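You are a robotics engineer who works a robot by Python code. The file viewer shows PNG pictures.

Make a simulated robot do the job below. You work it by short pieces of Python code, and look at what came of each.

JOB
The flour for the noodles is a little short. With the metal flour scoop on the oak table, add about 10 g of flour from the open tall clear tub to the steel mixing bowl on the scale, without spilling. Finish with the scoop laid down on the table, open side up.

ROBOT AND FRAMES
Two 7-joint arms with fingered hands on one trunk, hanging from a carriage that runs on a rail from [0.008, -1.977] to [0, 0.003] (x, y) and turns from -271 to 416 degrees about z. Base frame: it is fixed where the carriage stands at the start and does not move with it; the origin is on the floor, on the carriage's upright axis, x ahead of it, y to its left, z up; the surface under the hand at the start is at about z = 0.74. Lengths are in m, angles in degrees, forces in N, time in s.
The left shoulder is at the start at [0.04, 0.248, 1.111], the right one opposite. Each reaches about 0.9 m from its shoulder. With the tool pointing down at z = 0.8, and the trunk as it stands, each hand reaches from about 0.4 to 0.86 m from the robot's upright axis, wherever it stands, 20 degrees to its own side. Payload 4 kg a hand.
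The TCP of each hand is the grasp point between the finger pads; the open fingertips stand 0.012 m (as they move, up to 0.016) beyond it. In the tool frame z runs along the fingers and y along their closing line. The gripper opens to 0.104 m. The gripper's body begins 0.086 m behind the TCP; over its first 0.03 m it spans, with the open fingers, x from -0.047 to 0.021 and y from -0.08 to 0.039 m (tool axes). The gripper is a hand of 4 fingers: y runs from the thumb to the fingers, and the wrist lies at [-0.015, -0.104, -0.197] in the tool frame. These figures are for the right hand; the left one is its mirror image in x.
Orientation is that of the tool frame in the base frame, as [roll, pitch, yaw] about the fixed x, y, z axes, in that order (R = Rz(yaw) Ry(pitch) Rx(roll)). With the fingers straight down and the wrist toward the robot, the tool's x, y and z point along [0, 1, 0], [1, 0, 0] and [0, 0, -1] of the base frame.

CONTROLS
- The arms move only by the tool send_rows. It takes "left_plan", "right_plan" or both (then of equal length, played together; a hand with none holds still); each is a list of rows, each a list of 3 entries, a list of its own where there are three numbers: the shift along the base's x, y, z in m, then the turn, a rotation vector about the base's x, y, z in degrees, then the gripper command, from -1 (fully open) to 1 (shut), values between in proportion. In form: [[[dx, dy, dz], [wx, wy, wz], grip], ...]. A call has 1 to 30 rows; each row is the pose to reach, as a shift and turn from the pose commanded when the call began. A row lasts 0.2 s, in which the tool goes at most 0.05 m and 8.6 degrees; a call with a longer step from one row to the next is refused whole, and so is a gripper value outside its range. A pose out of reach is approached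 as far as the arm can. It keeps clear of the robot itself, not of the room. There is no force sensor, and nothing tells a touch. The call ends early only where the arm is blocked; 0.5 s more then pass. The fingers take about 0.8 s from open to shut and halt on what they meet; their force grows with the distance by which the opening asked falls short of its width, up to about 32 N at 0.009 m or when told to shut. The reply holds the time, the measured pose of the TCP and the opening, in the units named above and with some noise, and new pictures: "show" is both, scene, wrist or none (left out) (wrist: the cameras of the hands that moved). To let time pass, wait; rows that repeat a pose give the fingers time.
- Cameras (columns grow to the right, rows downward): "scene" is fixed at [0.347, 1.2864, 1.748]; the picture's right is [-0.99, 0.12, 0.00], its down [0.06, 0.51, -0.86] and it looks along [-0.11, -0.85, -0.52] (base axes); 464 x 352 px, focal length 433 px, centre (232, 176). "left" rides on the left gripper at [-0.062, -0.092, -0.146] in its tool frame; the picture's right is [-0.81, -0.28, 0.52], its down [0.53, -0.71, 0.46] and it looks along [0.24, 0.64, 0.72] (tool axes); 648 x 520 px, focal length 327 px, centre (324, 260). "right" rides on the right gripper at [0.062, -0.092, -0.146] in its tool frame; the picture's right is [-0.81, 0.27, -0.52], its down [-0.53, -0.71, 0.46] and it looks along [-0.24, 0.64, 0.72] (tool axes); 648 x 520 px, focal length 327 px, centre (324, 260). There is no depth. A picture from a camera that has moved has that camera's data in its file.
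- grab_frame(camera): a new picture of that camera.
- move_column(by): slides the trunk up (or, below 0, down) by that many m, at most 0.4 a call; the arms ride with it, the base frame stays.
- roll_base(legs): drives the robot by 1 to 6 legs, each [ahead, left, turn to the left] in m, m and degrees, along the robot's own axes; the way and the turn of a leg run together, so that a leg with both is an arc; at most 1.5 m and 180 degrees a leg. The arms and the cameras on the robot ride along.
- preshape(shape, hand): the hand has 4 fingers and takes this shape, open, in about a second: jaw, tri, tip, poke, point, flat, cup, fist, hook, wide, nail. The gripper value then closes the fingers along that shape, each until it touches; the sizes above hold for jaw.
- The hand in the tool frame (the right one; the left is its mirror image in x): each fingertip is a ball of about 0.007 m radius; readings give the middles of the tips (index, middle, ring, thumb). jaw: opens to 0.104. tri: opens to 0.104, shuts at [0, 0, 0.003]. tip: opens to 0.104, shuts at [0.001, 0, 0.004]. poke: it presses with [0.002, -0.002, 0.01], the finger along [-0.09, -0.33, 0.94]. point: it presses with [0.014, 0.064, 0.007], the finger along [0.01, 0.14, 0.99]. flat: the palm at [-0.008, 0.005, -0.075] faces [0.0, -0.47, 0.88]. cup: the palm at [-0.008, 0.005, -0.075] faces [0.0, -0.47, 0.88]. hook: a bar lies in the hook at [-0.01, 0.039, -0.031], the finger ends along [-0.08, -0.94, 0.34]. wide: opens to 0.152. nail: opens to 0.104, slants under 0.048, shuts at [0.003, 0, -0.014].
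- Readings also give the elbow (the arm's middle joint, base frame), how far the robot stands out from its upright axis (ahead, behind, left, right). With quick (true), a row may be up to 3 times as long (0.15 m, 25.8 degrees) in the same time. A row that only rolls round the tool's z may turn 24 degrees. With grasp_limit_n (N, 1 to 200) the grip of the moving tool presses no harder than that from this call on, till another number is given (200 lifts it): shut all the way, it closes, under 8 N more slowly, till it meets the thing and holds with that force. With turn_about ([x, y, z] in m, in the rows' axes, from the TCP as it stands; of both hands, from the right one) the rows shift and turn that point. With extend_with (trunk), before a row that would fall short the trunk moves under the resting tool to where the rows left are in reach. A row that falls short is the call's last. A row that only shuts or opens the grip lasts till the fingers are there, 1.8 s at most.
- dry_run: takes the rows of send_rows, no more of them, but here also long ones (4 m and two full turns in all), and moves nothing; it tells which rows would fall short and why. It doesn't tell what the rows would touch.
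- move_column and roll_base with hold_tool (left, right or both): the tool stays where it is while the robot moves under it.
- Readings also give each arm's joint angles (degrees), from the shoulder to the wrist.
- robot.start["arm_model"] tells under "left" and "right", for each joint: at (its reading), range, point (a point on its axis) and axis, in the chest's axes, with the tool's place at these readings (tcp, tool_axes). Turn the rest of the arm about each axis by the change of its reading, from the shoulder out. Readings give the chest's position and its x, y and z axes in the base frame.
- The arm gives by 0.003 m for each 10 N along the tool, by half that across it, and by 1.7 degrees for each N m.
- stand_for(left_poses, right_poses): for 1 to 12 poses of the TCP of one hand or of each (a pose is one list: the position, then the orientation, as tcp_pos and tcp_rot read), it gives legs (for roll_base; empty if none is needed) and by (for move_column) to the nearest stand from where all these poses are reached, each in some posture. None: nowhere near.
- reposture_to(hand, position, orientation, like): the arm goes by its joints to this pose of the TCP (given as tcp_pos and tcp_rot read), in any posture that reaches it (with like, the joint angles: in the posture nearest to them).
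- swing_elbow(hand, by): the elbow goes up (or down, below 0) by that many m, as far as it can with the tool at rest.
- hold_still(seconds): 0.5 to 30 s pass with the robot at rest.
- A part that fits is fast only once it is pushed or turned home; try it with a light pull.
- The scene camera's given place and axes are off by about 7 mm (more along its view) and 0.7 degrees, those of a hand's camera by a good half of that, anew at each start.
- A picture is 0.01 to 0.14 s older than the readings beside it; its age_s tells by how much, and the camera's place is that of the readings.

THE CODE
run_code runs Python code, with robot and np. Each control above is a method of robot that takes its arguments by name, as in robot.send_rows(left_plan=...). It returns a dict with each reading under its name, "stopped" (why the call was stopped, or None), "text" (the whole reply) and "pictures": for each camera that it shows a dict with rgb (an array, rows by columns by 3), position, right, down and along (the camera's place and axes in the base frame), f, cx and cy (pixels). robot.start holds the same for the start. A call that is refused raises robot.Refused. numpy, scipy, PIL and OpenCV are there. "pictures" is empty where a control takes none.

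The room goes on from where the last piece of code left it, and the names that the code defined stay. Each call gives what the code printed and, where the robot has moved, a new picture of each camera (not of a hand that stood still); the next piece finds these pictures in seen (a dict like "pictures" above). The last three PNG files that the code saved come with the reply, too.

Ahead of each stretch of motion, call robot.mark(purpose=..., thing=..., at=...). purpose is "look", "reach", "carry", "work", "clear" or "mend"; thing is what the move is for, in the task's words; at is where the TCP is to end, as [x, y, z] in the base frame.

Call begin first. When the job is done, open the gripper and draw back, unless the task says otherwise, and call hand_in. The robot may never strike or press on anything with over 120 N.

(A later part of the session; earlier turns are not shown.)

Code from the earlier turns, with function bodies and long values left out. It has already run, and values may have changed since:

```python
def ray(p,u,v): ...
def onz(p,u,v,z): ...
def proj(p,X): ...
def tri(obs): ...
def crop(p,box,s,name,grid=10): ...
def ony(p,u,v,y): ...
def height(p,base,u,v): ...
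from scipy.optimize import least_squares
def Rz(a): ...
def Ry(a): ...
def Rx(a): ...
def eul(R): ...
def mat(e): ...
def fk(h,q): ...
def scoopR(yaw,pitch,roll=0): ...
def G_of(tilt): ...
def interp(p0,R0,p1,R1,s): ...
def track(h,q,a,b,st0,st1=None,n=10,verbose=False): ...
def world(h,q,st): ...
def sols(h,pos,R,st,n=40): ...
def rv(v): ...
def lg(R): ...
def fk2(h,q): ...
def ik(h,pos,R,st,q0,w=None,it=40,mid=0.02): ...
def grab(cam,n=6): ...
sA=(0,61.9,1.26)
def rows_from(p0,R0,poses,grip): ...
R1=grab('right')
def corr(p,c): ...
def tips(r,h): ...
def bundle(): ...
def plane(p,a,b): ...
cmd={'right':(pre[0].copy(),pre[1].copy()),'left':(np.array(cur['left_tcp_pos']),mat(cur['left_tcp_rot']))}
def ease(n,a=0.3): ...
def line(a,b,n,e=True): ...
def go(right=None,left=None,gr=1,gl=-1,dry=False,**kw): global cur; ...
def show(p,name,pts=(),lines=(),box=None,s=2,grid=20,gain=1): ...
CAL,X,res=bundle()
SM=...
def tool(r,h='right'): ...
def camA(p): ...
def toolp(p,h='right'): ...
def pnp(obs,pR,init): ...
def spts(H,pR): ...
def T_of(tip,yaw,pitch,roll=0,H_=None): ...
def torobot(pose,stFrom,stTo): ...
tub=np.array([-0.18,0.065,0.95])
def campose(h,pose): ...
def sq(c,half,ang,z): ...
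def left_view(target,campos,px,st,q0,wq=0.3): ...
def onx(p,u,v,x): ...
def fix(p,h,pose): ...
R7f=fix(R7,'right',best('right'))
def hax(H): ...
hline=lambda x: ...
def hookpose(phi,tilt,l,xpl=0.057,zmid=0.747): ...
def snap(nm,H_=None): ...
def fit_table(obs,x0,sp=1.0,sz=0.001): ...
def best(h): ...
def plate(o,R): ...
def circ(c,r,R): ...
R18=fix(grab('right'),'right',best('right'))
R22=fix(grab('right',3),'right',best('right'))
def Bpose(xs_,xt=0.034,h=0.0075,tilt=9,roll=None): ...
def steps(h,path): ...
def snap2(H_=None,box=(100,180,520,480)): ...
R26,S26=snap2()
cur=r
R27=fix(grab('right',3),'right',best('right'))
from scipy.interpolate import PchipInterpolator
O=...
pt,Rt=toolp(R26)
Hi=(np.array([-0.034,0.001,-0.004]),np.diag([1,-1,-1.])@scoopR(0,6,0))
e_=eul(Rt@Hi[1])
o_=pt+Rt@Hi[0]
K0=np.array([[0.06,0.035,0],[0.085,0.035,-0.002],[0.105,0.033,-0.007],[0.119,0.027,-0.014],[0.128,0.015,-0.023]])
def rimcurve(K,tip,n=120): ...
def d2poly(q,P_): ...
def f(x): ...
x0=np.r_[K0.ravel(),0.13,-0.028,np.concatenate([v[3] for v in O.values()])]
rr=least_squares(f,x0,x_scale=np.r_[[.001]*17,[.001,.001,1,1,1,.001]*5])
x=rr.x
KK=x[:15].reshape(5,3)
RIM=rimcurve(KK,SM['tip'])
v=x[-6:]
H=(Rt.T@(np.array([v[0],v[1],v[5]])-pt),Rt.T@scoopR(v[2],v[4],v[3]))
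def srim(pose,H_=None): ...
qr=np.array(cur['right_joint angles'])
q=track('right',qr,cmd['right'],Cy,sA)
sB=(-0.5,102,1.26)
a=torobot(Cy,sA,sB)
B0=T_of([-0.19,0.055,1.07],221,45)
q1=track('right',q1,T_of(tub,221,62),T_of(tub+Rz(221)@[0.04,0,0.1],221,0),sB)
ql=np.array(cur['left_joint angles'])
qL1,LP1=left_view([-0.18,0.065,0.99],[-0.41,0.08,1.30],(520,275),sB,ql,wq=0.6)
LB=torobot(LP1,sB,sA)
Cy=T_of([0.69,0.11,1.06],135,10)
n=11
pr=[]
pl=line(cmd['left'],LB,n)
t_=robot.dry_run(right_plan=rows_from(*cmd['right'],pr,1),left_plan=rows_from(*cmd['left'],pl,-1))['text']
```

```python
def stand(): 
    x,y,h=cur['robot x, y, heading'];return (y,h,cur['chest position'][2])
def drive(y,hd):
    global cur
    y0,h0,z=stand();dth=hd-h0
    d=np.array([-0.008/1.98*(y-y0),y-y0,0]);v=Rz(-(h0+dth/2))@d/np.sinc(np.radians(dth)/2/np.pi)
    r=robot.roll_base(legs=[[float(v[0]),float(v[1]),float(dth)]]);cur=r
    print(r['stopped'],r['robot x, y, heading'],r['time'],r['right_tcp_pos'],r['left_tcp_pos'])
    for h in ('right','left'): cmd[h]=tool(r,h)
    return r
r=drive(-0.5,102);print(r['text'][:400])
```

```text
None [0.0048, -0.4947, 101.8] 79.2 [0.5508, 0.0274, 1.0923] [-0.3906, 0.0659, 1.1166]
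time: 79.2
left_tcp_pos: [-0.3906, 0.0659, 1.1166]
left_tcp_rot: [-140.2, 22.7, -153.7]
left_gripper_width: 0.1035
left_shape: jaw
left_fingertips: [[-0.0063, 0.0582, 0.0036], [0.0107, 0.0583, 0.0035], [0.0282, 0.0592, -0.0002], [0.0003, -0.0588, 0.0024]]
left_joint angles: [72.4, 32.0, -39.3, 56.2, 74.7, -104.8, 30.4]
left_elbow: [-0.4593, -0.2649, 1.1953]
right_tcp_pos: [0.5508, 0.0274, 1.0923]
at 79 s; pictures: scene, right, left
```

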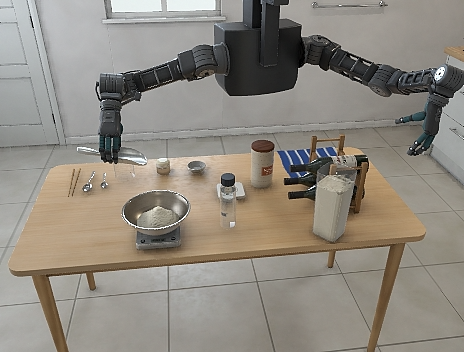

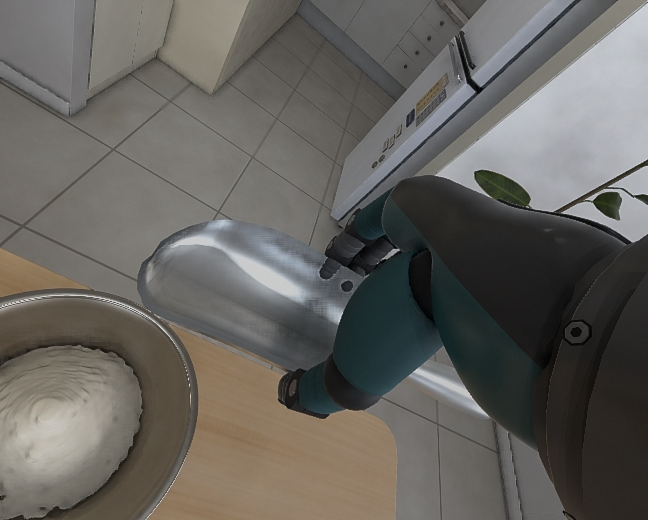

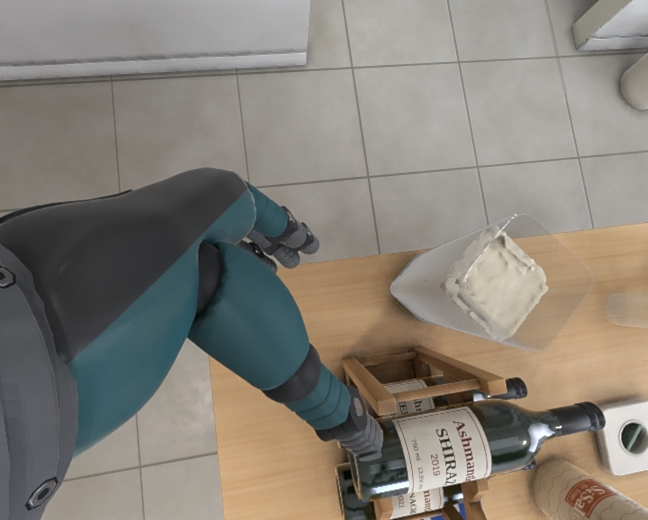

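```python
sB=stand()
L28=grab('left',10);S28=grab('scene',12);R28=grab('right',5)
def enh(p,box,s,name,grid=10,lo=None,hi=None):
    a=p['rgb'].astype(float);sub=a[box[1]:box[3],box[0]:box[2]]
    lo=np.percentile(sub,2) if lo is None else lo;hi=np.percentile(sub,99.5) if hi is None else hi
    crop(np.clip((a-lo)/(hi-lo)*255,0,255).astype(np.uint8),box,s,name,grid)
enh(L28,(380,200,610,360),6,'a.png',10,70,210)
enh(S28,(300,150,370,250),11,'b.png',10,30,210)
```

```text
at 79 s; pictures: a.png, b.png
```

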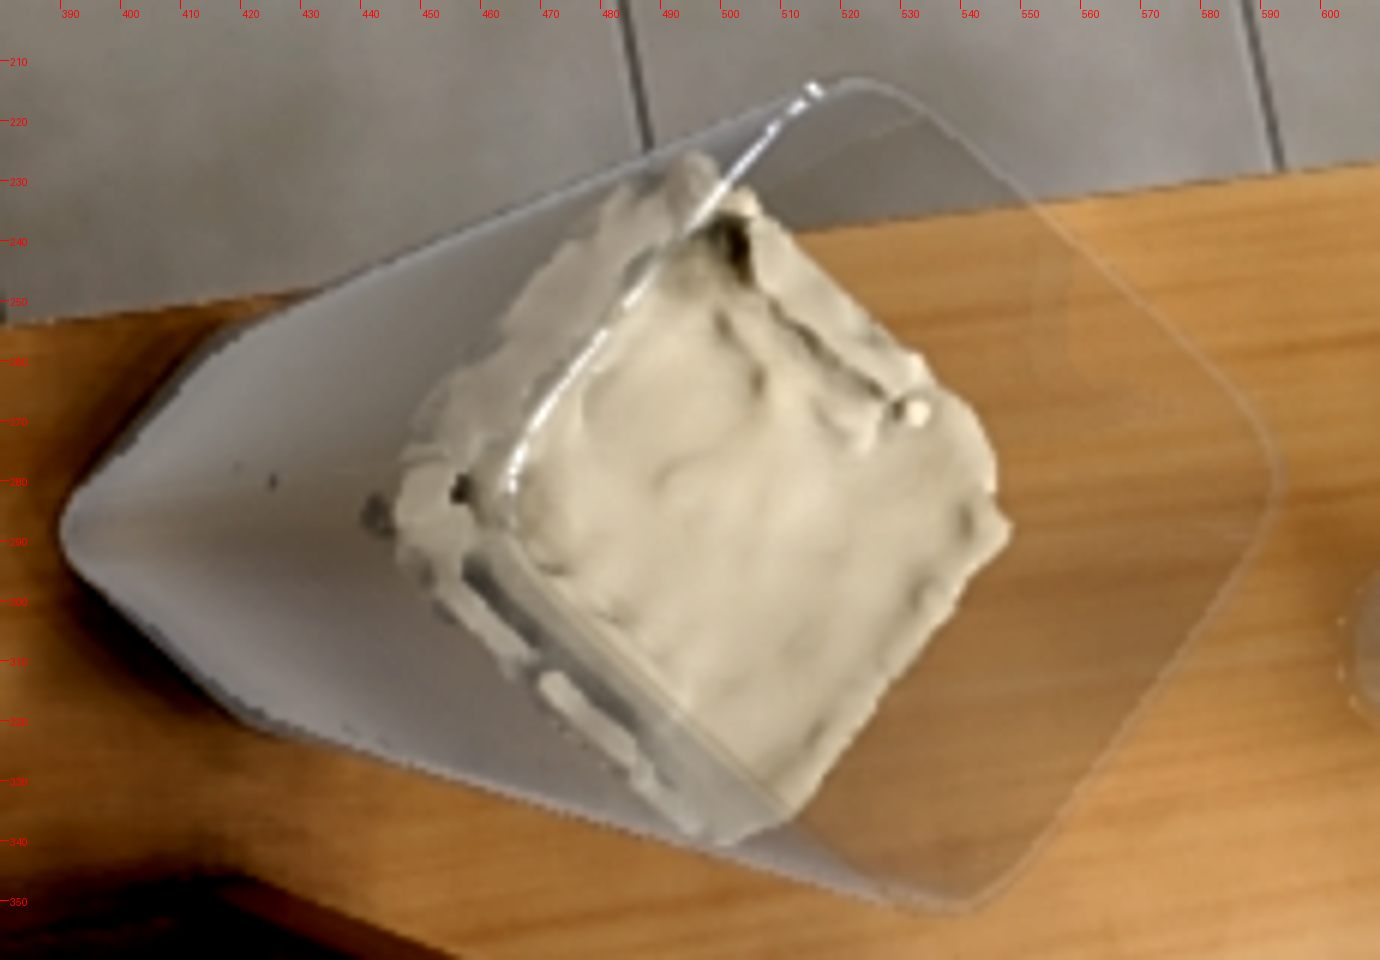

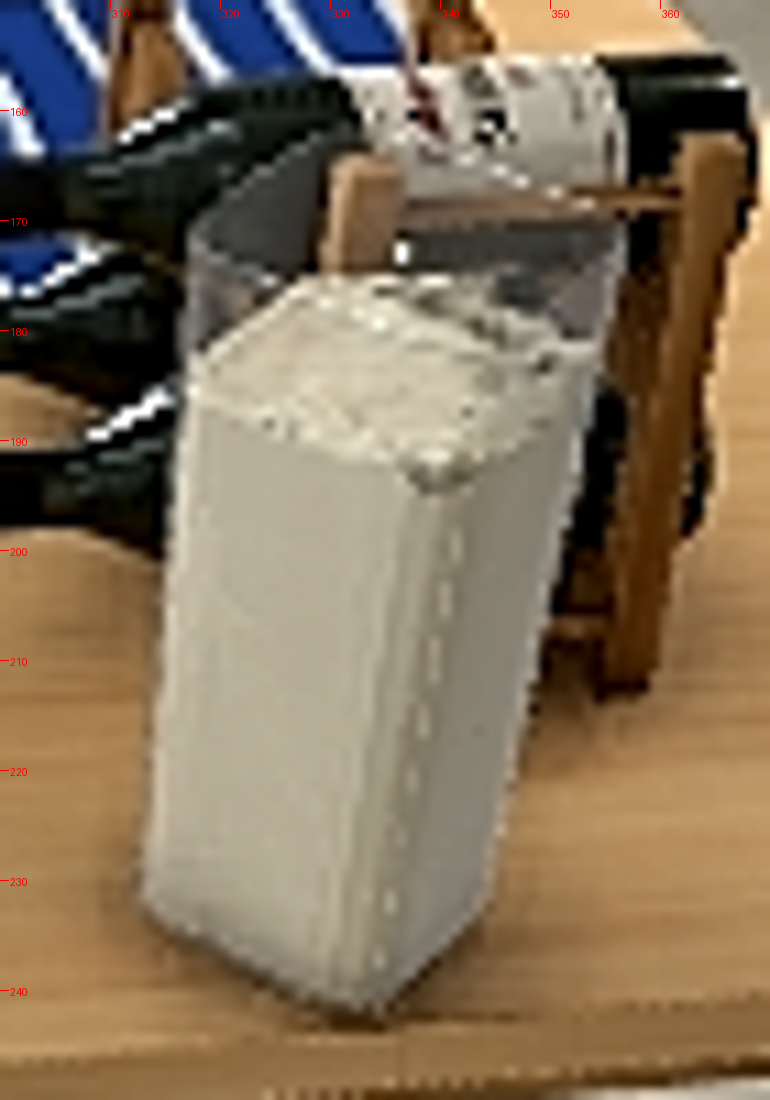

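```python
def rsq(c,a,b,r,ang,z,n=10):
    pts=[]
    for k,(sx,sy) in enumerate([(1,1),(-1,1),(-1,-1),(1,-1)]):
        for t in np.linspace(k*90,k*90+90,n): pts.append([sx*(a-r)+r*np.cos(np.radians(t)),sy*(b-r)+r*np.sin(np.radians(t)),0])
    pts.append(pts[0]);return np.array(pts)@Rz(ang).T+[c[0],c[1],z]
L28f=fix(L28,'left',tool(cur,'left'));print(L28f['position']-L28['position'])
TO={'rim':[('left',L28f,[(515.8,215),(523.3,213.2),(533.3,218),(551.7,234.2),(571.7,252),(589.2,269.2),(593.5,280),(590,291.7),(571.7,315),(555,338.3),(545,350),(536.7,351.8),(525,346.7),(511.7,335.3),(490,315),(470,295),(465,285),(466.7,274.2),(480,255.8),(496.7,235.8)],0.7),
('scene',S28,[(317.1,171.4),(322.7,166.2),(329.1,162.1),(345.5,165.9),(354.5,168.6),(357,171.1),(324.5,175.5),(350.9,176.4)],0.7)],
'fl':[('left',L28f,[(495,225.5),(473.3,242.5),(448.3,271.7),(446.2,288.3),(466.7,313.3),(486.7,331.7),(500,341.2),(515,331.7),(530,311.7),(548.3,288.3),(544.2,271.7),(526.7,255),(508.3,236.7)],2.5),
('scene',S28,[(317.3,184.1),(322.7,179.5),(329.1,175.2),(354.1,181.8),(349.1,189.1),(340,193.6),(327.3,190)],1.2)],
'bot':[('left',L28f,[(390.3,287.5),(392.5,295),(420,320.3),(405,268.3),(417.5,255.8)],1.2),('scene',S28,[(312.7,230.9),(322.7,238.2),(332.7,242.3),(340,236.8),(344.4,231.4)],0.7)]}
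def tubcurves(x):
    cx,cy,ang,a,b,r,zr,zf,tp=x[:9];k=(zr-zf)/(zr-0.74)
    return {'rim':rsq((cx,cy),a,b,r,ang,zr),'fl':rsq((cx,cy),a-tp*k-0.002,b-tp*k-0.002,r,ang,zf),'bot':rsq((cx,cy),a-tp,b-tp,r,ang,0.742)}
def f(x):
    C=tubcurves(x);res=[];dc={'left':CAL['left']+x[9:15],'scene':CAL['scene']+np.r_[x[15:18],0,0,0],'right':CAL['right']}
    for k,L_ in TO.items():
        for c,p,pts,s in L_:
            P_=proj(corr(p,dc[c]),C[k]);res+=[d2poly(np.array(q),P_)/s for q in pts]
    return np.r_[res,x[9:12]/0.002,x[12:15]/0.004,x[15:18]/0.004]
rr=least_squares(f,np.r_[-0.18,0.065,41,0.055,0.055,0.02,1.01,0.95,0.004,np.zeros(9)],x_scale=np.r_[.001,.001,1,[.001]*15]);TX=rr.x;print(TX,rr.fun.round(1))
TCv=tubcurves(TX)
show(corr(L28f,CAL['left']+TX[9:15]),'a.png',lines=list(TCv.values()),box=(380,200,610,360),s=6,grid=10)
show(corr(S28,CAL['scene']+np.r_[TX[15:18],0,0,0]),'b.png',lines=list(TCv.values()),box=(300,150,370,250),s=11,grid=10)
```

```text
[-0.0001  0.0003 -0.0017]
[-0.1759  0.0667 40.8904  0.0526  0.0529  0.0178  1.0014  0.9508  0.0059  0.0003 -0.0004 -0.0013  0.0038  0.0004  0.0001  0.0006  0.0004  0.0015] [ 0.   0.2 -1.1 -0.3  0.4  0.   0.6  0.4 -0.8 -0.2  0.2 -0.3 -0.2  0.7  0.5 -0.9 -0.5 -0.7  0.6  0.4  0.6  0.6  0.3 -0.3  0.6  0.2  0.2 -0.6  1.1
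  0.1  0.3 -0.6  0.3  0.3  0.6 -0.2 -0.3  0.1 -0.2 -0.1  0.3  0.  -0.4 -0.4  1.3  0.5 -0.2  0.5 -0.1  0.2  0.3 -0.7 -0.9 -0.1  0.2  0.8  0.2  0.3
  0.1 -0.2 -0.6  1.   0.1  0.   0.1  0.1  0.4]
at 79 s; pictures: a.png, b.png
```

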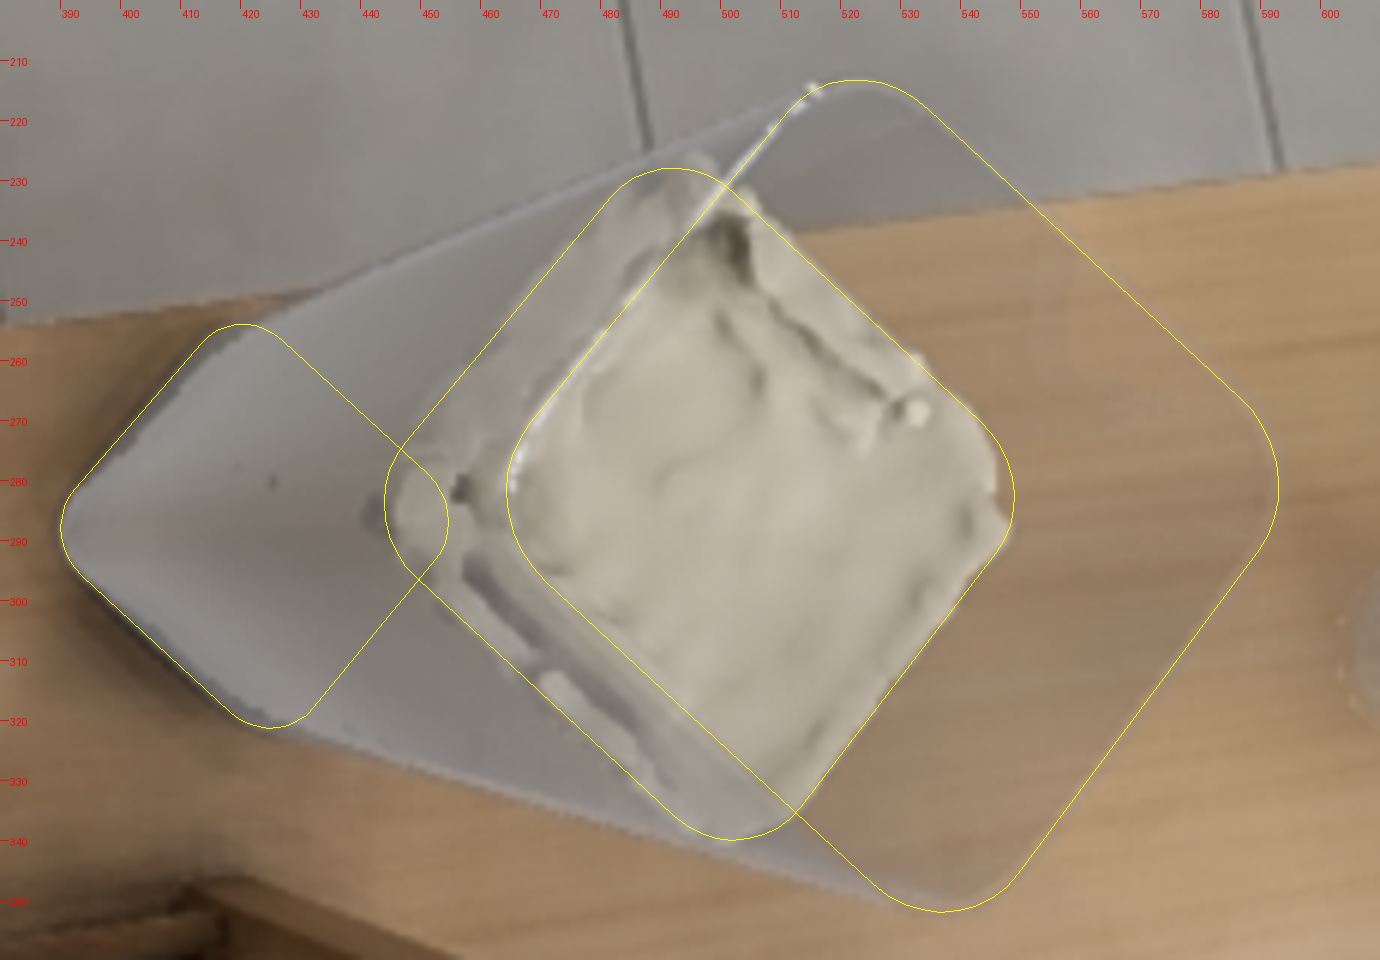

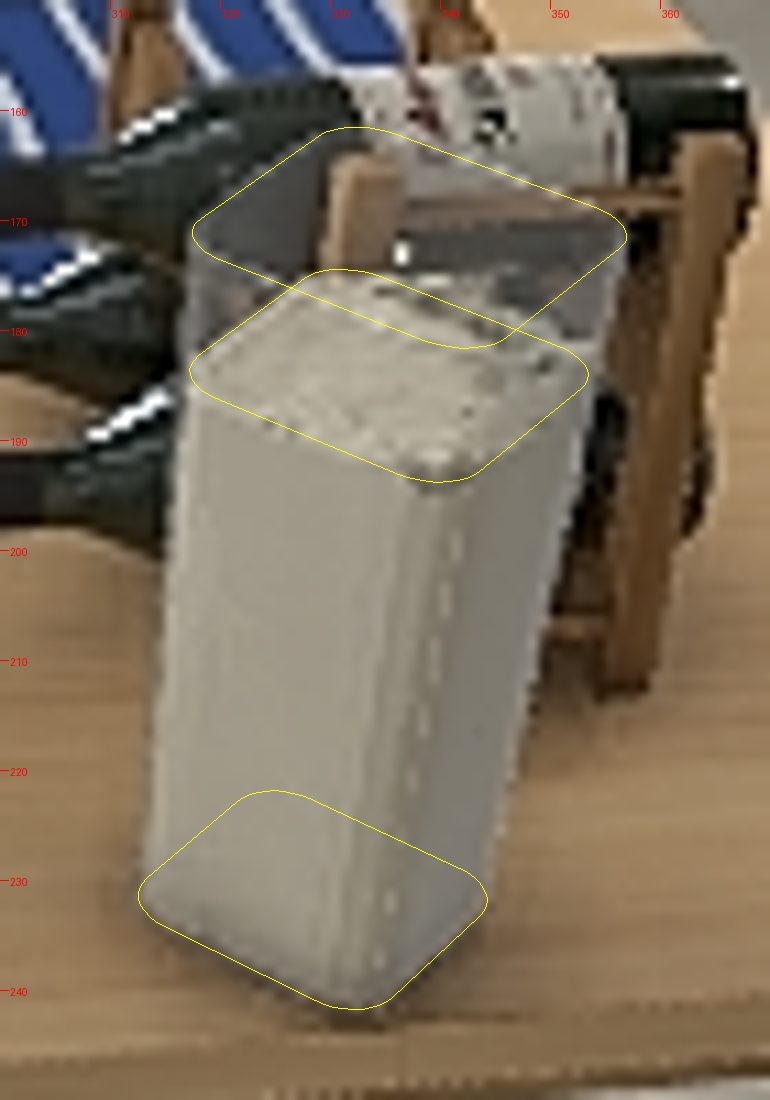

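```python
TUB=dict(c=np.array([TX[0],TX[1],0]),yaw=TX[2]+180,zr=TX[6])
def tubpose(s,D,th,l=0,roll=0,yaw=0):
    return T_of(TUB['c']+Rz(TUB['yaw'])@[s,l,0]+[0,0,TUB['zr']-D],TUB['yaw']+yaw,th,roll)
B0=tubpose(0.002,-0.035,58);print(B0[0])
n=24;pr=[]
for s in ease(n,0.25):
    p,R=interp(*cmd['right'],*B0,s);p=p+np.array([0,0.06,0.035])*np.sin(np.pi*s);pr.append((p,R))
print(steps('right',pr),min(srim(p)[:,2].min() for p in pr))
q=np.array(cur['right_joint angles'])
for p in pr[3::4]:
    q,e,er,pts=ik('right',*p,sB,q);print(q.round(0),round(e,3),pts[3].round(2))
go(right=pr,dry=True)
go(right=pr+[tubpose(0.005,0.074,62),tubpose(0.04,0.067,47),tubpose(0.04,0.03,24),tubpose(0.04,-0.04,-5)],dry=True)
```

```text
[-0.1481  0.0914  1.1278]
(np.float64(0.04126402521536124), np.float64(3.6336306862199677)) 1.0364427653397998
[-36.  65.  57. 113.  63. -75.  12.] 0.0 [ 0.54 -0.39  1.16]
[-29.  87.  38. 122.  58. -70.  32.] 0.0 [ 0.55 -0.32  1.25]
[-36. 125.  37. 121.  59. -62.  55.] 0.0 [ 0.46 -0.22  1.41]
[-54. 147.  57. 112.  56. -73.  57.] 0.003 [ 0.34 -0.14  1.41]
[-66. 147.  72. 103.  48. -87.  50.] 0.168 [ 0.33 -0.11  1.37]
[-66. 147.  73. 102.  47. -90.  50.] 0.237 [ 0.33 -0.11  1.37]
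every row is in reach
right fingertips at the last pose, as now bent (base frame): [[-0.175, 0.119, 1.122], [-0.167, 0.125, 1.135], [-0.162, 0.131, 1.15], [-0.12, 0.066, 1.125]]
every row is in reach
right fingertips at the last pose, as now bent (base frame): [[-0.161, 0.131, 1.047], [-0.148, 0.141, 1.045], [-0.136, 0.153, 1.045], [-0.107, 0.078, 1.043]]
at 79 s; pictures: scene
```

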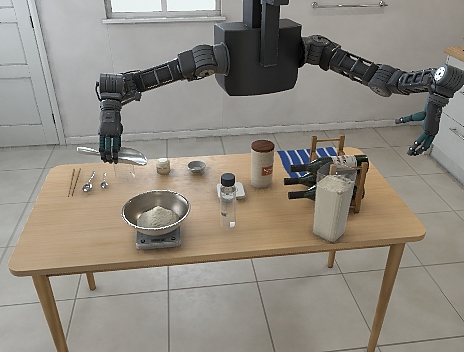

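```python
robot.mark(purpose="carry",thing="metal flour scoop to the flour tub",at=B0[0].tolist())
r=go(right=pr);print(r['right_elbow'],r['right_fingertips'])
def look3():
    robot.grab_frame(camera='right')
    return fix(grab('right',5),'right',best('right')),fix(grab('left',6),'left',tool(cur,'left')),grab('scene',6)
R29,L29,S29=look3()
CL=CAL['left']+TX[9:15];CS=CAL['scene']+np.r_[TX[15:18],0,0,0]
show(corr(R29,CAL['right']),'a.png',lines=[TCv['rim'],TCv['fl'],srim(best('right'))],box=(0,140,400,440),s=3,gain=1.2)
show(corr(L29,CL),'b.png',lines=[TCv['rim'],srim(best('right'))],box=(400,160,648,400),s=5,grid=10)
show(corr(S29,CS),'c.png',lines=[TCv['rim'],srim(best('right'))],box=(280,90,390,200),s=10,grid=10)
```

```text
right [-0.1479, 0.0908, 1.1292] [177.5, 50.0, -138.5] err [ 0.0002 -0.0006  0.0014] [ 0.4  0.1 -0. ] w 0.0614 [70.2, 3.2, -68.7, 90.3, 6.7, -102.1, 12.9]
t 85.6 stopped None chest [0.0023, -0.4945, 1.2605]
[0.1599, -0.1008, 1.1585] [[0.0063, 0.0391, 0.0044], [-0.0105, 0.0378, 0.0028], [-0.0271, 0.0381, -0.0012], [-0.0003, -0.0366, 0.0034]]
at 86 s; pictures: scene, right, a.png, b.png, c.png
```

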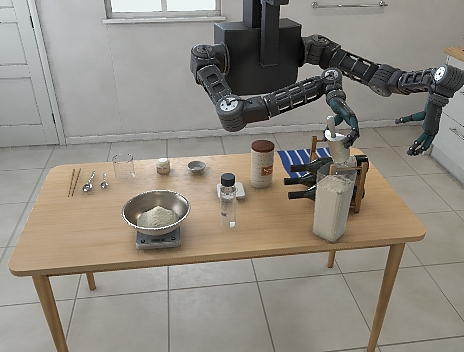

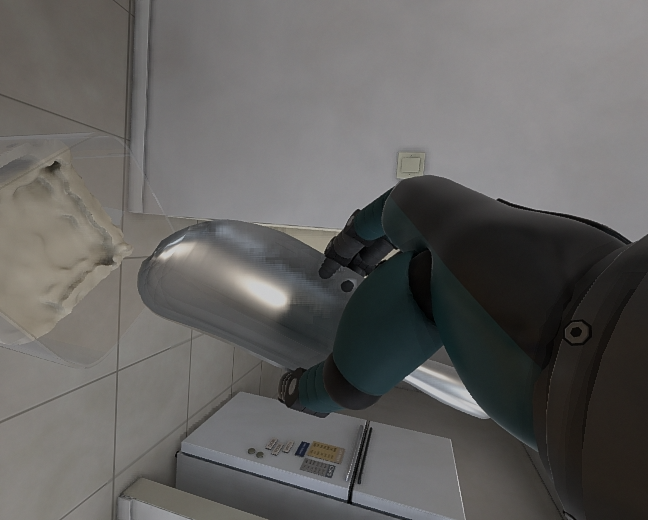

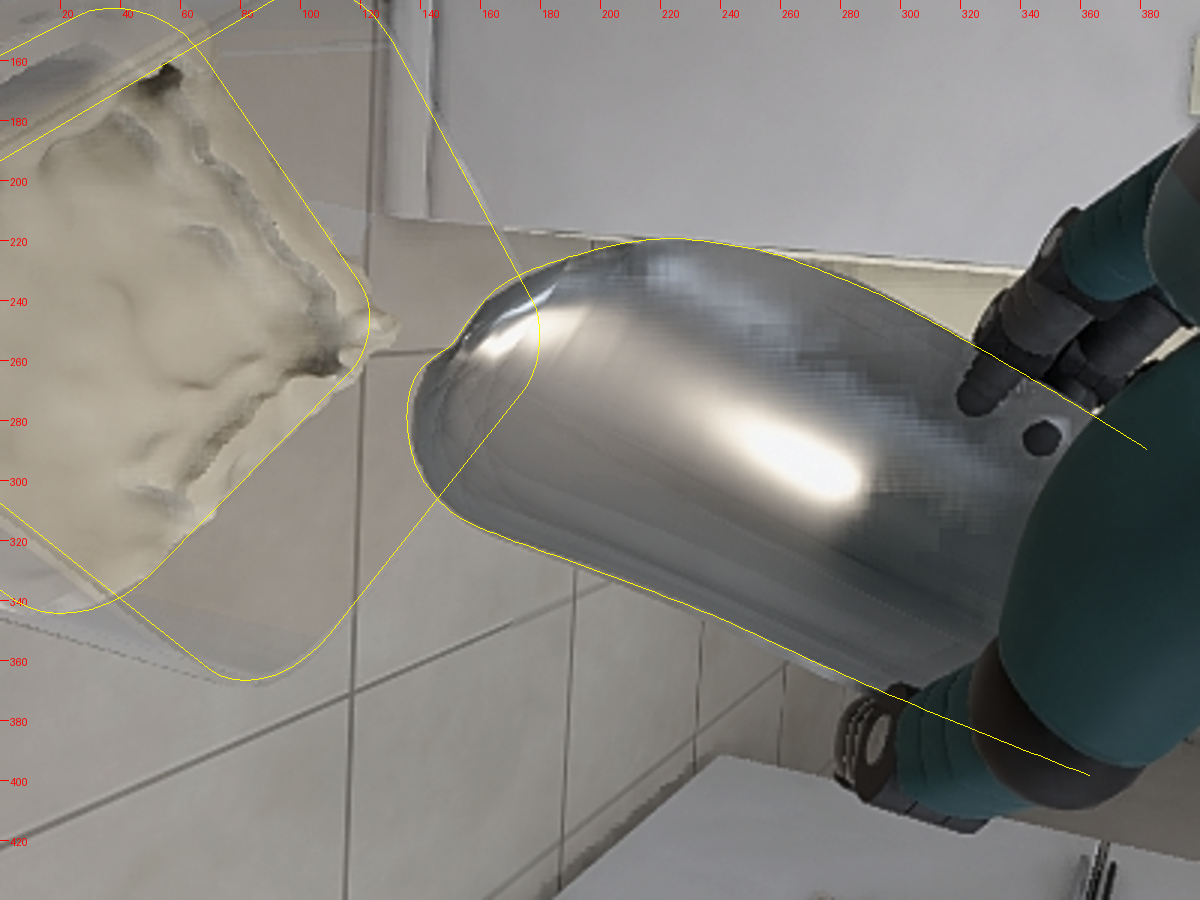

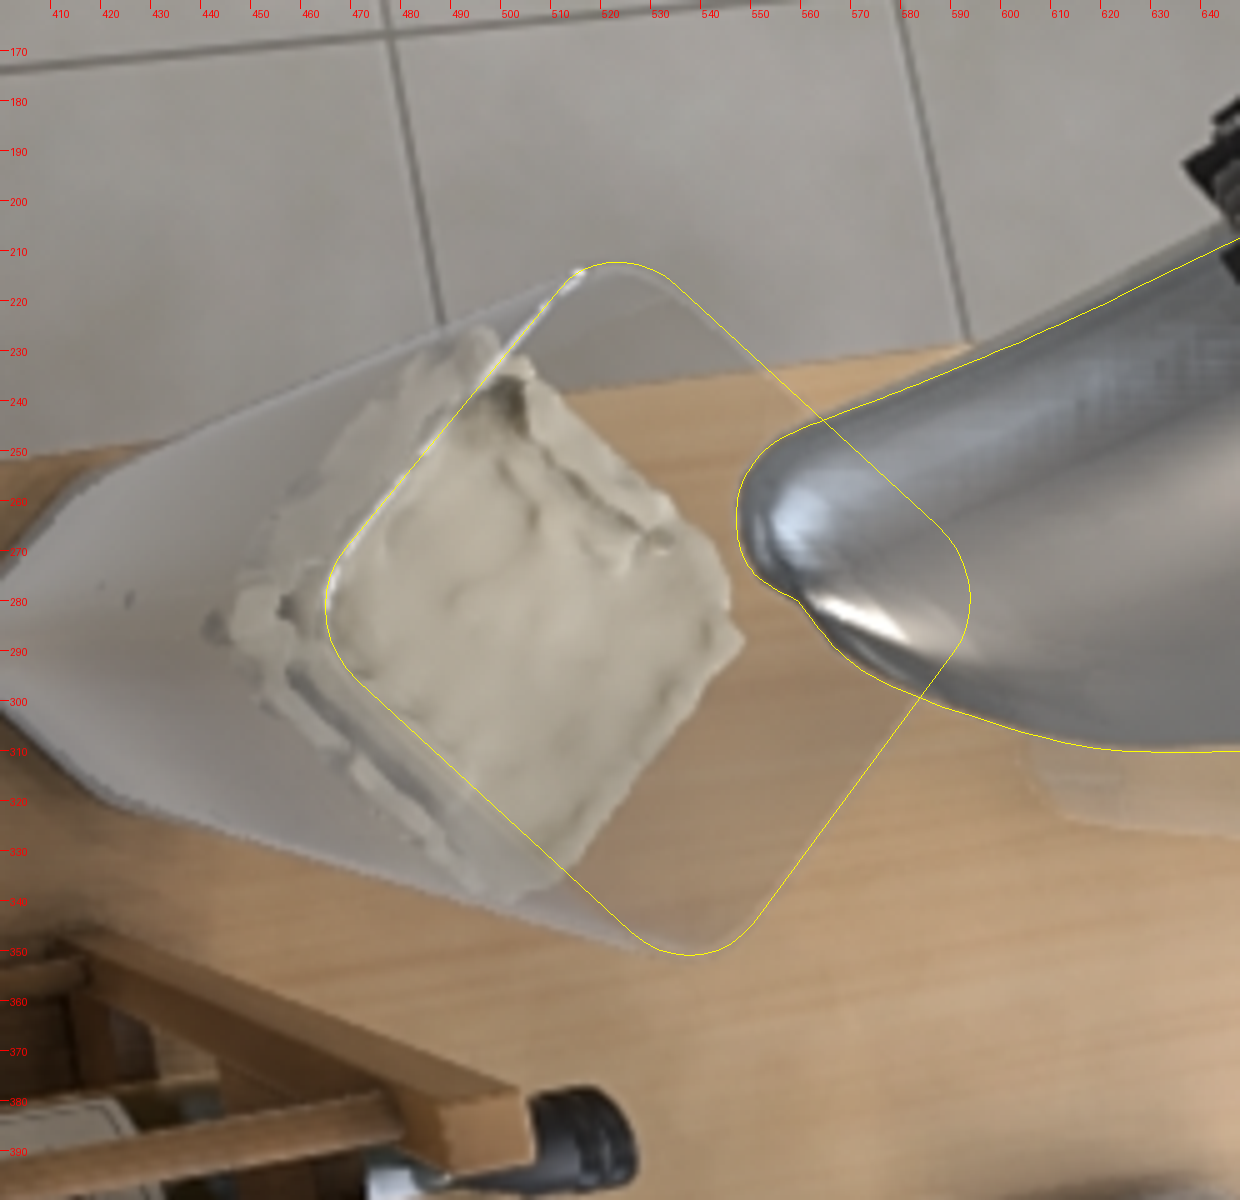

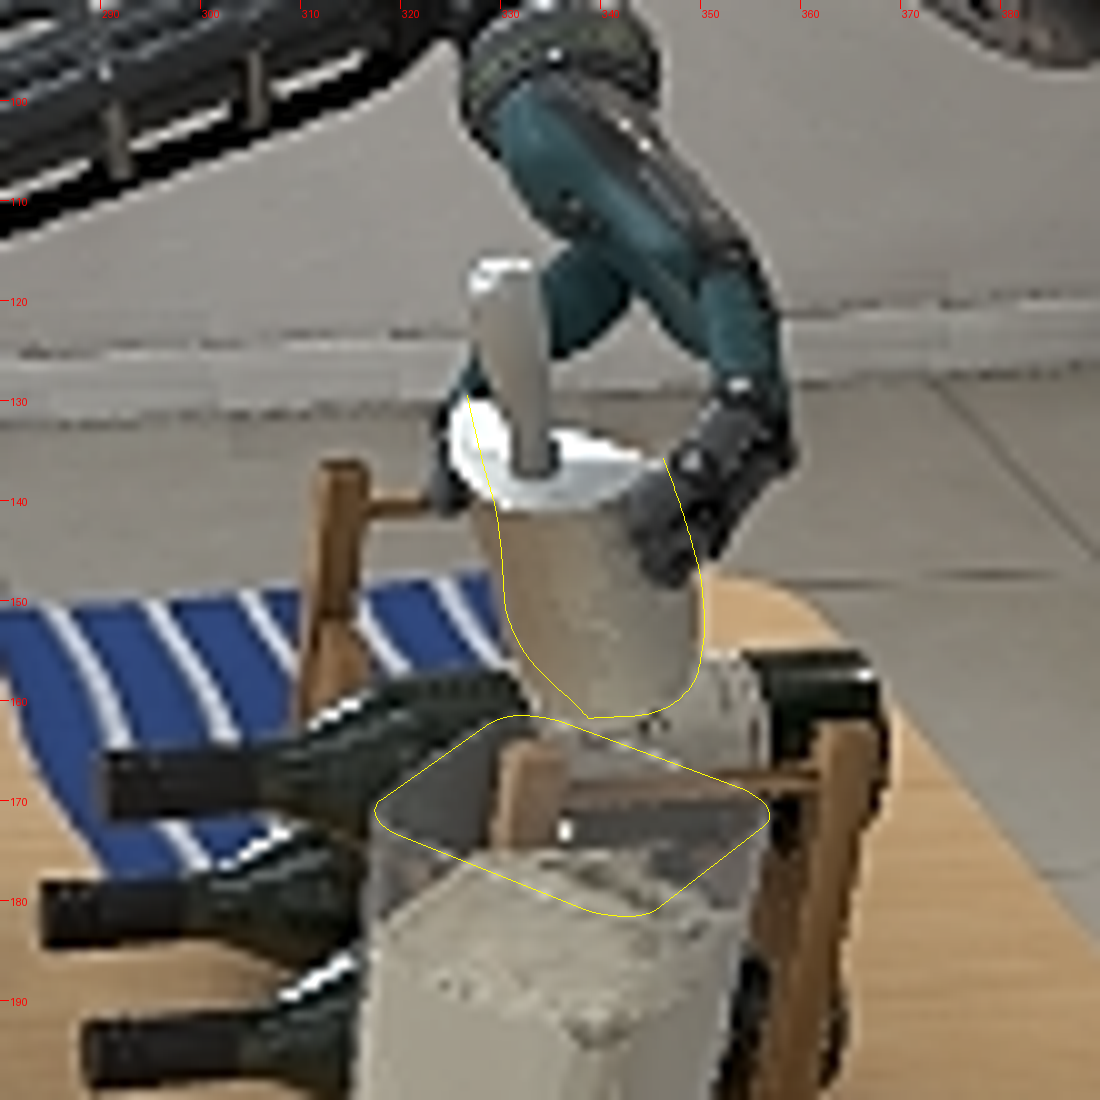

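```python
half=RIM[:120]
SURF=[]
for x_ in np.linspace(0,0.128,65):
    w=np.interp(x_,half[:,0],half[:,1]);zt=np.interp(x_,half[:,0],half[:,2]);zb=-0.035+0.008*max(0,(x_-0.105)/0.0243)**2
    for ph in np.linspace(0,np.pi,31):
        SURF.append([x_,w*np.sign(np.cos(ph))*abs(np.cos(ph))**0.85,zt+(zb-zt)*np.sin(ph)**0.85])
SURF=np.array(SURF)
FING=[(np.array([0.0063,0.0391,0.0044]),0.0075),(np.array([-0.0105,0.038,0.003]),0.0075),(np.array([-0.027,0.038,-0.001]),0.0075),(np.array([0,-0.0366,0.0034]),0.009),(np.array([0.007,0.048,-0.011]),0.0095),(np.array([0,-0.047,-0.016]),0.012),(np.array([0.009,0.055,-0.035]),0.011)]
def walld(X_):
    q=(X_-TUB['c'])@Rz(TUB['yaw']);a=0.0517-0.0059*np.clip(TUB['zr']-q[:,2],0,1)/0.26;r_=0.017
    d=np.abs(q[:,:2])-(a-r_)[:,None];sd=np.linalg.norm(np.maximum(d,0),axis=1)+np.minimum(d.max(1),0)-r_
    return np.hypot(np.abs(sd),np.maximum(q[:,2]-TUB['zr'],0))-0.001,q,sd
def clear(pose,H_=None):
    H_=H if H_ is None else H_
    d,q,sd=walld(pose[0]+(H_[0]+SURF@H_[1].T)@pose[1].T);bad=(sd>0)&(q[:,2]<TUB['zr']);d=np.where(bad,-d,d)
    df=walld(pose[0]+np.array([f_[0] for f_ in FING])@pose[1].T)[0]-[f_[1] for f_ in FING]
    return d[q[:,0]>0.01].min(initial=1).round(4),d[q[:,0]<=0.01].min(initial=1).round(4),df.min().round(4)
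def spline(W,counts):
    W=np.array(W,float);t=np.r_[0,np.cumsum(counts)];return PchipInterpolator(t,W)(np.arange(1,t[-1]+1))
WA=[(0.002,-0.035,58),(-0.002,0.030,61),(-0.001,0.051,61),(0.010,0.070,59),(0.026,0.069,52),(0.040,0.063,44)]
WB=[WA[-1],(0.041,0.049,36),(0.041,0.030,26),(0.040,0.004,13),(0.036,-0.020,3)]
tA=spline(WA,[5,3,4,3,4]);tB=spline(WB,[3,3,3,4])
for w in np.vstack([tA,tB]): print(w.round(4),clear(tubpose(*w)))
```

```text
[ 0.0006 -0.0189 58.936 ] (np.float64(1.0), np.float64(0.0384), np.float64(0.0963))
[-0.0005 -0.0043 59.758 ] (np.float64(1.0), np.float64(0.0284), np.float64(0.0823))
[-0.0013  0.0088 60.412 ] (np.float64(1.0), np.float64(0.0211), np.float64(0.0697))
[-0.0018  0.0202 60.844 ] (np.float64(1.0), np.float64(0.0165), np.float64(0.0586))
[-0.002  0.03  61.   ] (np.float64(1.0), np.float64(0.0145), np.float64(0.0491))
[-0.0019  0.0381 61.    ] (np.float64(1.0), np.float64(0.0137), np.float64(0.0412))
[-0.0015  0.045  61.    ] (np.float64(1.0), np.float64(0.0129), np.float64(0.0346))
[-0.001  0.051 61.   ] (np.float64(1.0), np.float64(0.0105), np.float64(0.0288))
[ 0.0004  0.0572 60.8468] (np.float64(1.0), np.float64(0.0085), np.float64(0.023))
[ 0.0029  0.0634 60.4249] (np.float64(1.0), np.float64(0.0072), np.float64(0.0172))
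[ 0.0063  0.0681 59.7905] (np.float64(0.0318), np.float64(0.0068), np.float64(0.0128))
[ 0.01  0.07 59.  ] (np.float64(0.0134), np.float64(0.0077), np.float64(0.0108))
[ 0.0148  0.0699 57.2879] (np.float64(0.0126), np.float64(0.0091), np.float64(0.0101))
[ 0.0208  0.0695 54.5868] (np.float64(0.0126), np.float64(0.0097), np.float64(0.009))
[ 0.026  0.069 52.   ] (np.float64(0.0126), np.float64(0.0097), np.float64(0.0079))
[ 0.0301  0.0682 49.8733] (np.float64(0.0126), np.float64(0.0095), np.float64(0.0073))
[ 0.0339  0.0668 47.8239] (np.float64(0.0122), np.float64(0.0094), np.float64(0.0071))
[ 0.0372  0.0651 45.8625] (np.float64(0.0091), np.float64(0.0094), np.float64(0.007))
[ 0.04   0.063 44.   ] (np.float64(0.0066), np.float64(0.0093), np.float64(0.0072))
[ 0.0405  0.0589 41.5473] (np.float64(0.0064), np.float64(0.008), np.float64(0.0083))
[ 0.0409  0.0542 38.8724] (np.float64(0.0063), np.float64(0.0068), np.float64(0.0097))
[ 0.041  0.049 36.   ] (np.float64(0.0066), np.float64(0.0057), np.float64(0.0112))
[ 0.041   0.0433 32.9279] (np.float64(0.007), np.float64(0.0049), np.float64(0.0129))
[ 0.041   0.037  29.6089] (np.float64(0.0074), np.float64(0.0045), np.float64(0.0136))
[ 0.041  0.03  26.   ] (np.float64(0.0079), np.float64(0.0046), np.float64(0.0137))
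[ 0.0408  0.0216 21.6686] (np.float64(0.0087), np.float64(0.005), np.float64(0.0144))
[ 0.0405  0.0123 16.9605] (np.float64(0.0097), np.float64(0.006), np.float64(0.0159))
[ 0.04   0.004 13.   ] (np.float64(0.0108), np.float64(0.0076), np.float64(0.0178))
[ 0.0394 -0.0029  9.9032] (np.float64(0.0129), np.float64(0.0094), np.float64(0.0198))
[ 0.0384 -0.0093  7.1203] (np.float64(0.0159), np.float64(0.0113), np.float64(0.0219))
[ 0.0373 -0.0151  4.7773] (np.float64(0.0202), np.float64(0.0133), np.float64(0.0241))
[ 0.036 -0.02   3.   ] (np.float64(0.0246), np.float64(0.0154), np.float64(0.0264))
at 86 s; pictures: none, as the robot has not moved
```

```python
WA=[(0.002,-0.035,58),(-0.002,0.030,61),(-0.001,0.051,61),(0.011,0.073,59),(0.026,0.072,52),(0.040,0.066,44)]
tA=spline(WA,[5,3,4,3,4]);print(np.min([clear(tubpose(*w)) for w in tA],0))
pA=[tubpose(*w) for w in tA]
robot.mark(purpose="work",thing="scoop flour from the tall clear tub",at=pA[-1][0].tolist())
r=go(right=pA);print(r['right_fingertips'])
def views(boxR=(40,150,400,420),boxL=(420,170,648,380),ov=True):
    Rp,Lp,Sp=look3()
    show(corr(Rp,CAL['right']),'a.png',lines=[TCv['rim'],srim(best('right'))] if ov else [],box=boxR,s=4,gain=1.3)
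    show(corr(Lp,CL),'b.png',lines=[TCv['rim']] if ov else [],box=boxL,s=5,grid=10)
    return Rp,Lp,Sp
R30,L30,S30=views()
```

```text
[0.0065 0.0061 0.0053]
right [-0.1601, 0.0798, 1.0143] [177.2, 35.9, -138.5] err [ 0.0009 -0.0004 -0.0003] [0.4 0.2 0.1] w 0.0591 [59.6, 5.8, -68.9, 89.5, 8.2, -91.3, 23.3]
t 89.9 stopped None chest [0.0018, -0.4935, 1.259]
[[0.0063, 0.0391, 0.0044], [-0.0109, 0.0379, 0.0029], [-0.028, 0.0336, 0.0006], [0.0, -0.0352, 0.0033]]
at 91 s; pictures: scene, right, a.png, b.png
```

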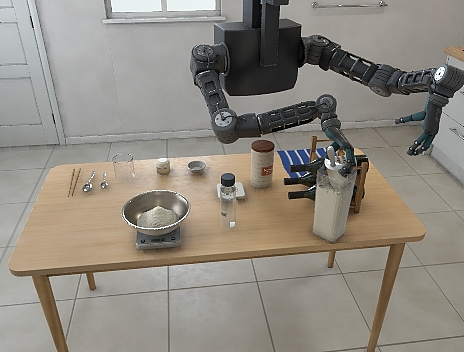

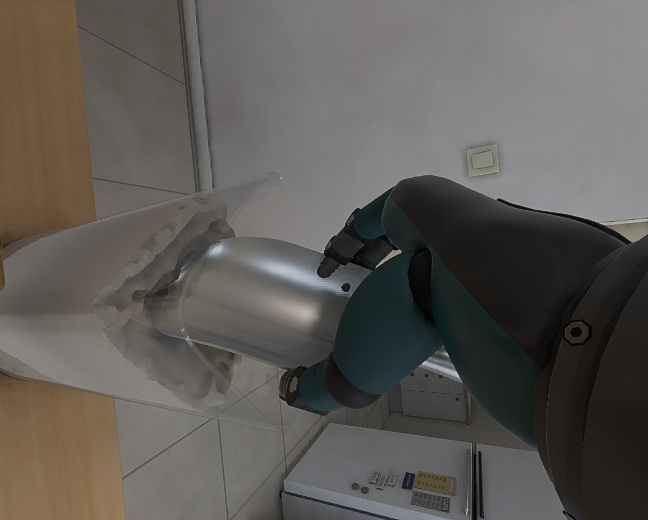

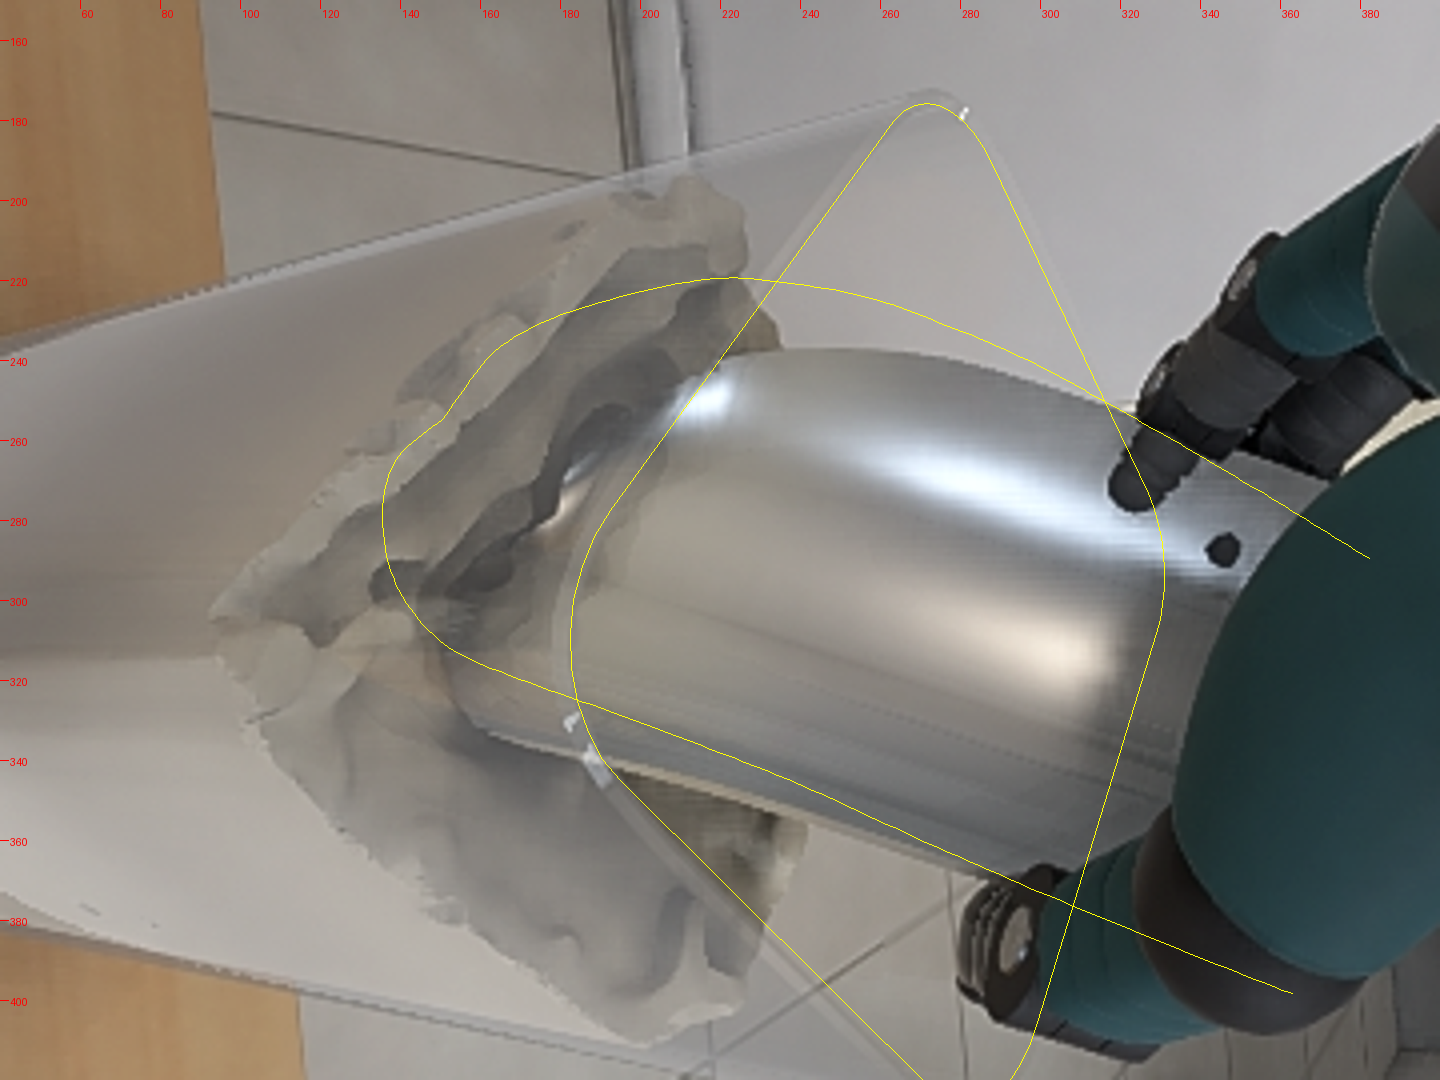

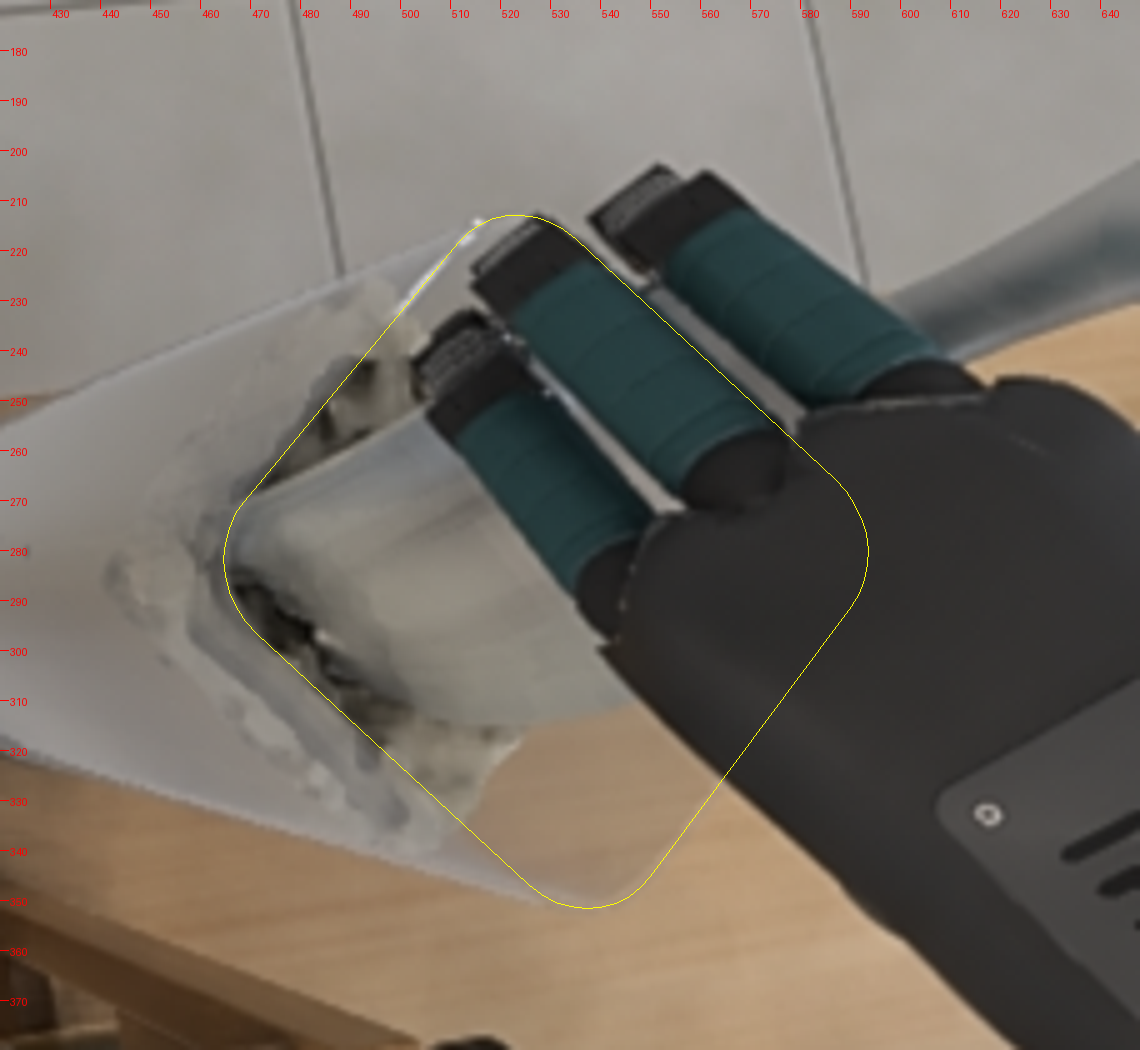

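```python
enh(R30,(80,180,260,420),6,'a.png',10,30,170)
enh(L30,(420,205,560,355),8,'b.png',10,30,190)
enh(S30,(300,130,375,215),13,'c.png',10,20,210)
def fitH(Rp,out,pts,H0,extra=[]):
    pose=toolp(Rp);pc=corr(Rp,CAL['right']);piv=np.array([-0.003,0,0.003])
    def mk(x): 
        dR=rv(x[3:]);return (piv+dR@(H0[0]-piv)+x[:3],dR@H0[1])
    def f(x):
        H_=mk(x);P_=proj(pc,srim(pose,H_));res=[d2poly(np.array(q),P_)/0.8 for q in out]
        for k,uv in pts.items(): res+=list((proj(pc,pose[0]+pose[1]@(H_[0]+H_[1]@SM[k]))[0]-uv)/1.5)
        for p,qs in extra:
            P2=proj(p,srim(pose,H_));res+=[d2poly(np.array(q),P2)/1.2 for q in qs]
        return np.r_[res,x[:3]/0.002,x[3:]/np.radians([3,12,3])]
    rr=least_squares(f,np.zeros(6),x_scale=0.001);H_=mk(rr.x);print('shift',rr.x[:3],'turn',np.degrees(rr.x[3:]),'res',rr.fun.round(1));print(H_[0],eul(np.diag([1,-1,-1])@H_[1]),'tip',H_[0]+H_[1]@SM['tip']);return H_
H1=H
H2=fitH(R30,[(235,237),(265,238.5),(290,243.5),(317,250.5),(350,262.5),(372,269.5),(215,244),(162,333),(151,318),(200,343),(240,353),(280,367)],{},H1,[(corr(L30,CL),[(470,268.5),(490,259),(504,251.5),(525,315),(544,311.5)])])
def tubstate(pose,H_):
    tip=pose[0]+pose[1]@(H_[0]+H_[1]@SM['tip']);q=(tip-TUB['c'])@Rz(TUB['yaw']);e=eul(Rz(-TUB['yaw'])@pose[1]@H_[1]);return q[0],TUB['zr']-q[2],e[1],q[1],e[0],e[2]
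print(np.array(tubstate(best('right'),H2)),clear(best('right'),H2),(np.array(cur['right_fingertips'])-H2[0])@H2[1])
```

```text
shift [-0.0004  0.0019 -0.002 ] turn [ -2.7799 -18.0834  -1.1234] res [-1.4 -0.4 -0.  -1.1  0.3 -0.6  1.5 -0.1 -0.2 -0.5  0.4 -1.5 -0.3 -1.8 -2.2 -1.4 -1.  -0.2  0.9 -1.  -0.9 -1.5 -0.4]
[-0.0222  0.0011 -0.0252] [-0.1495 26.2823  0.0015] tip [0.0818 0.0012 0.0561]
[ 0.0132  0.0803 62.098  -0.0033 -4.5621 -1.7037] (np.float64(0.0108), np.float64(0.0105), np.float64(0.0058)) [[ 0.0387 -0.0379 -0.014 ]
 [ 0.0226 -0.0367 -0.0203]
 [ 0.0063 -0.0324 -0.0258]
 [ 0.0326  0.0364 -0.0156]]
at 91 s; pictures: a.png, b.png, c.png
```

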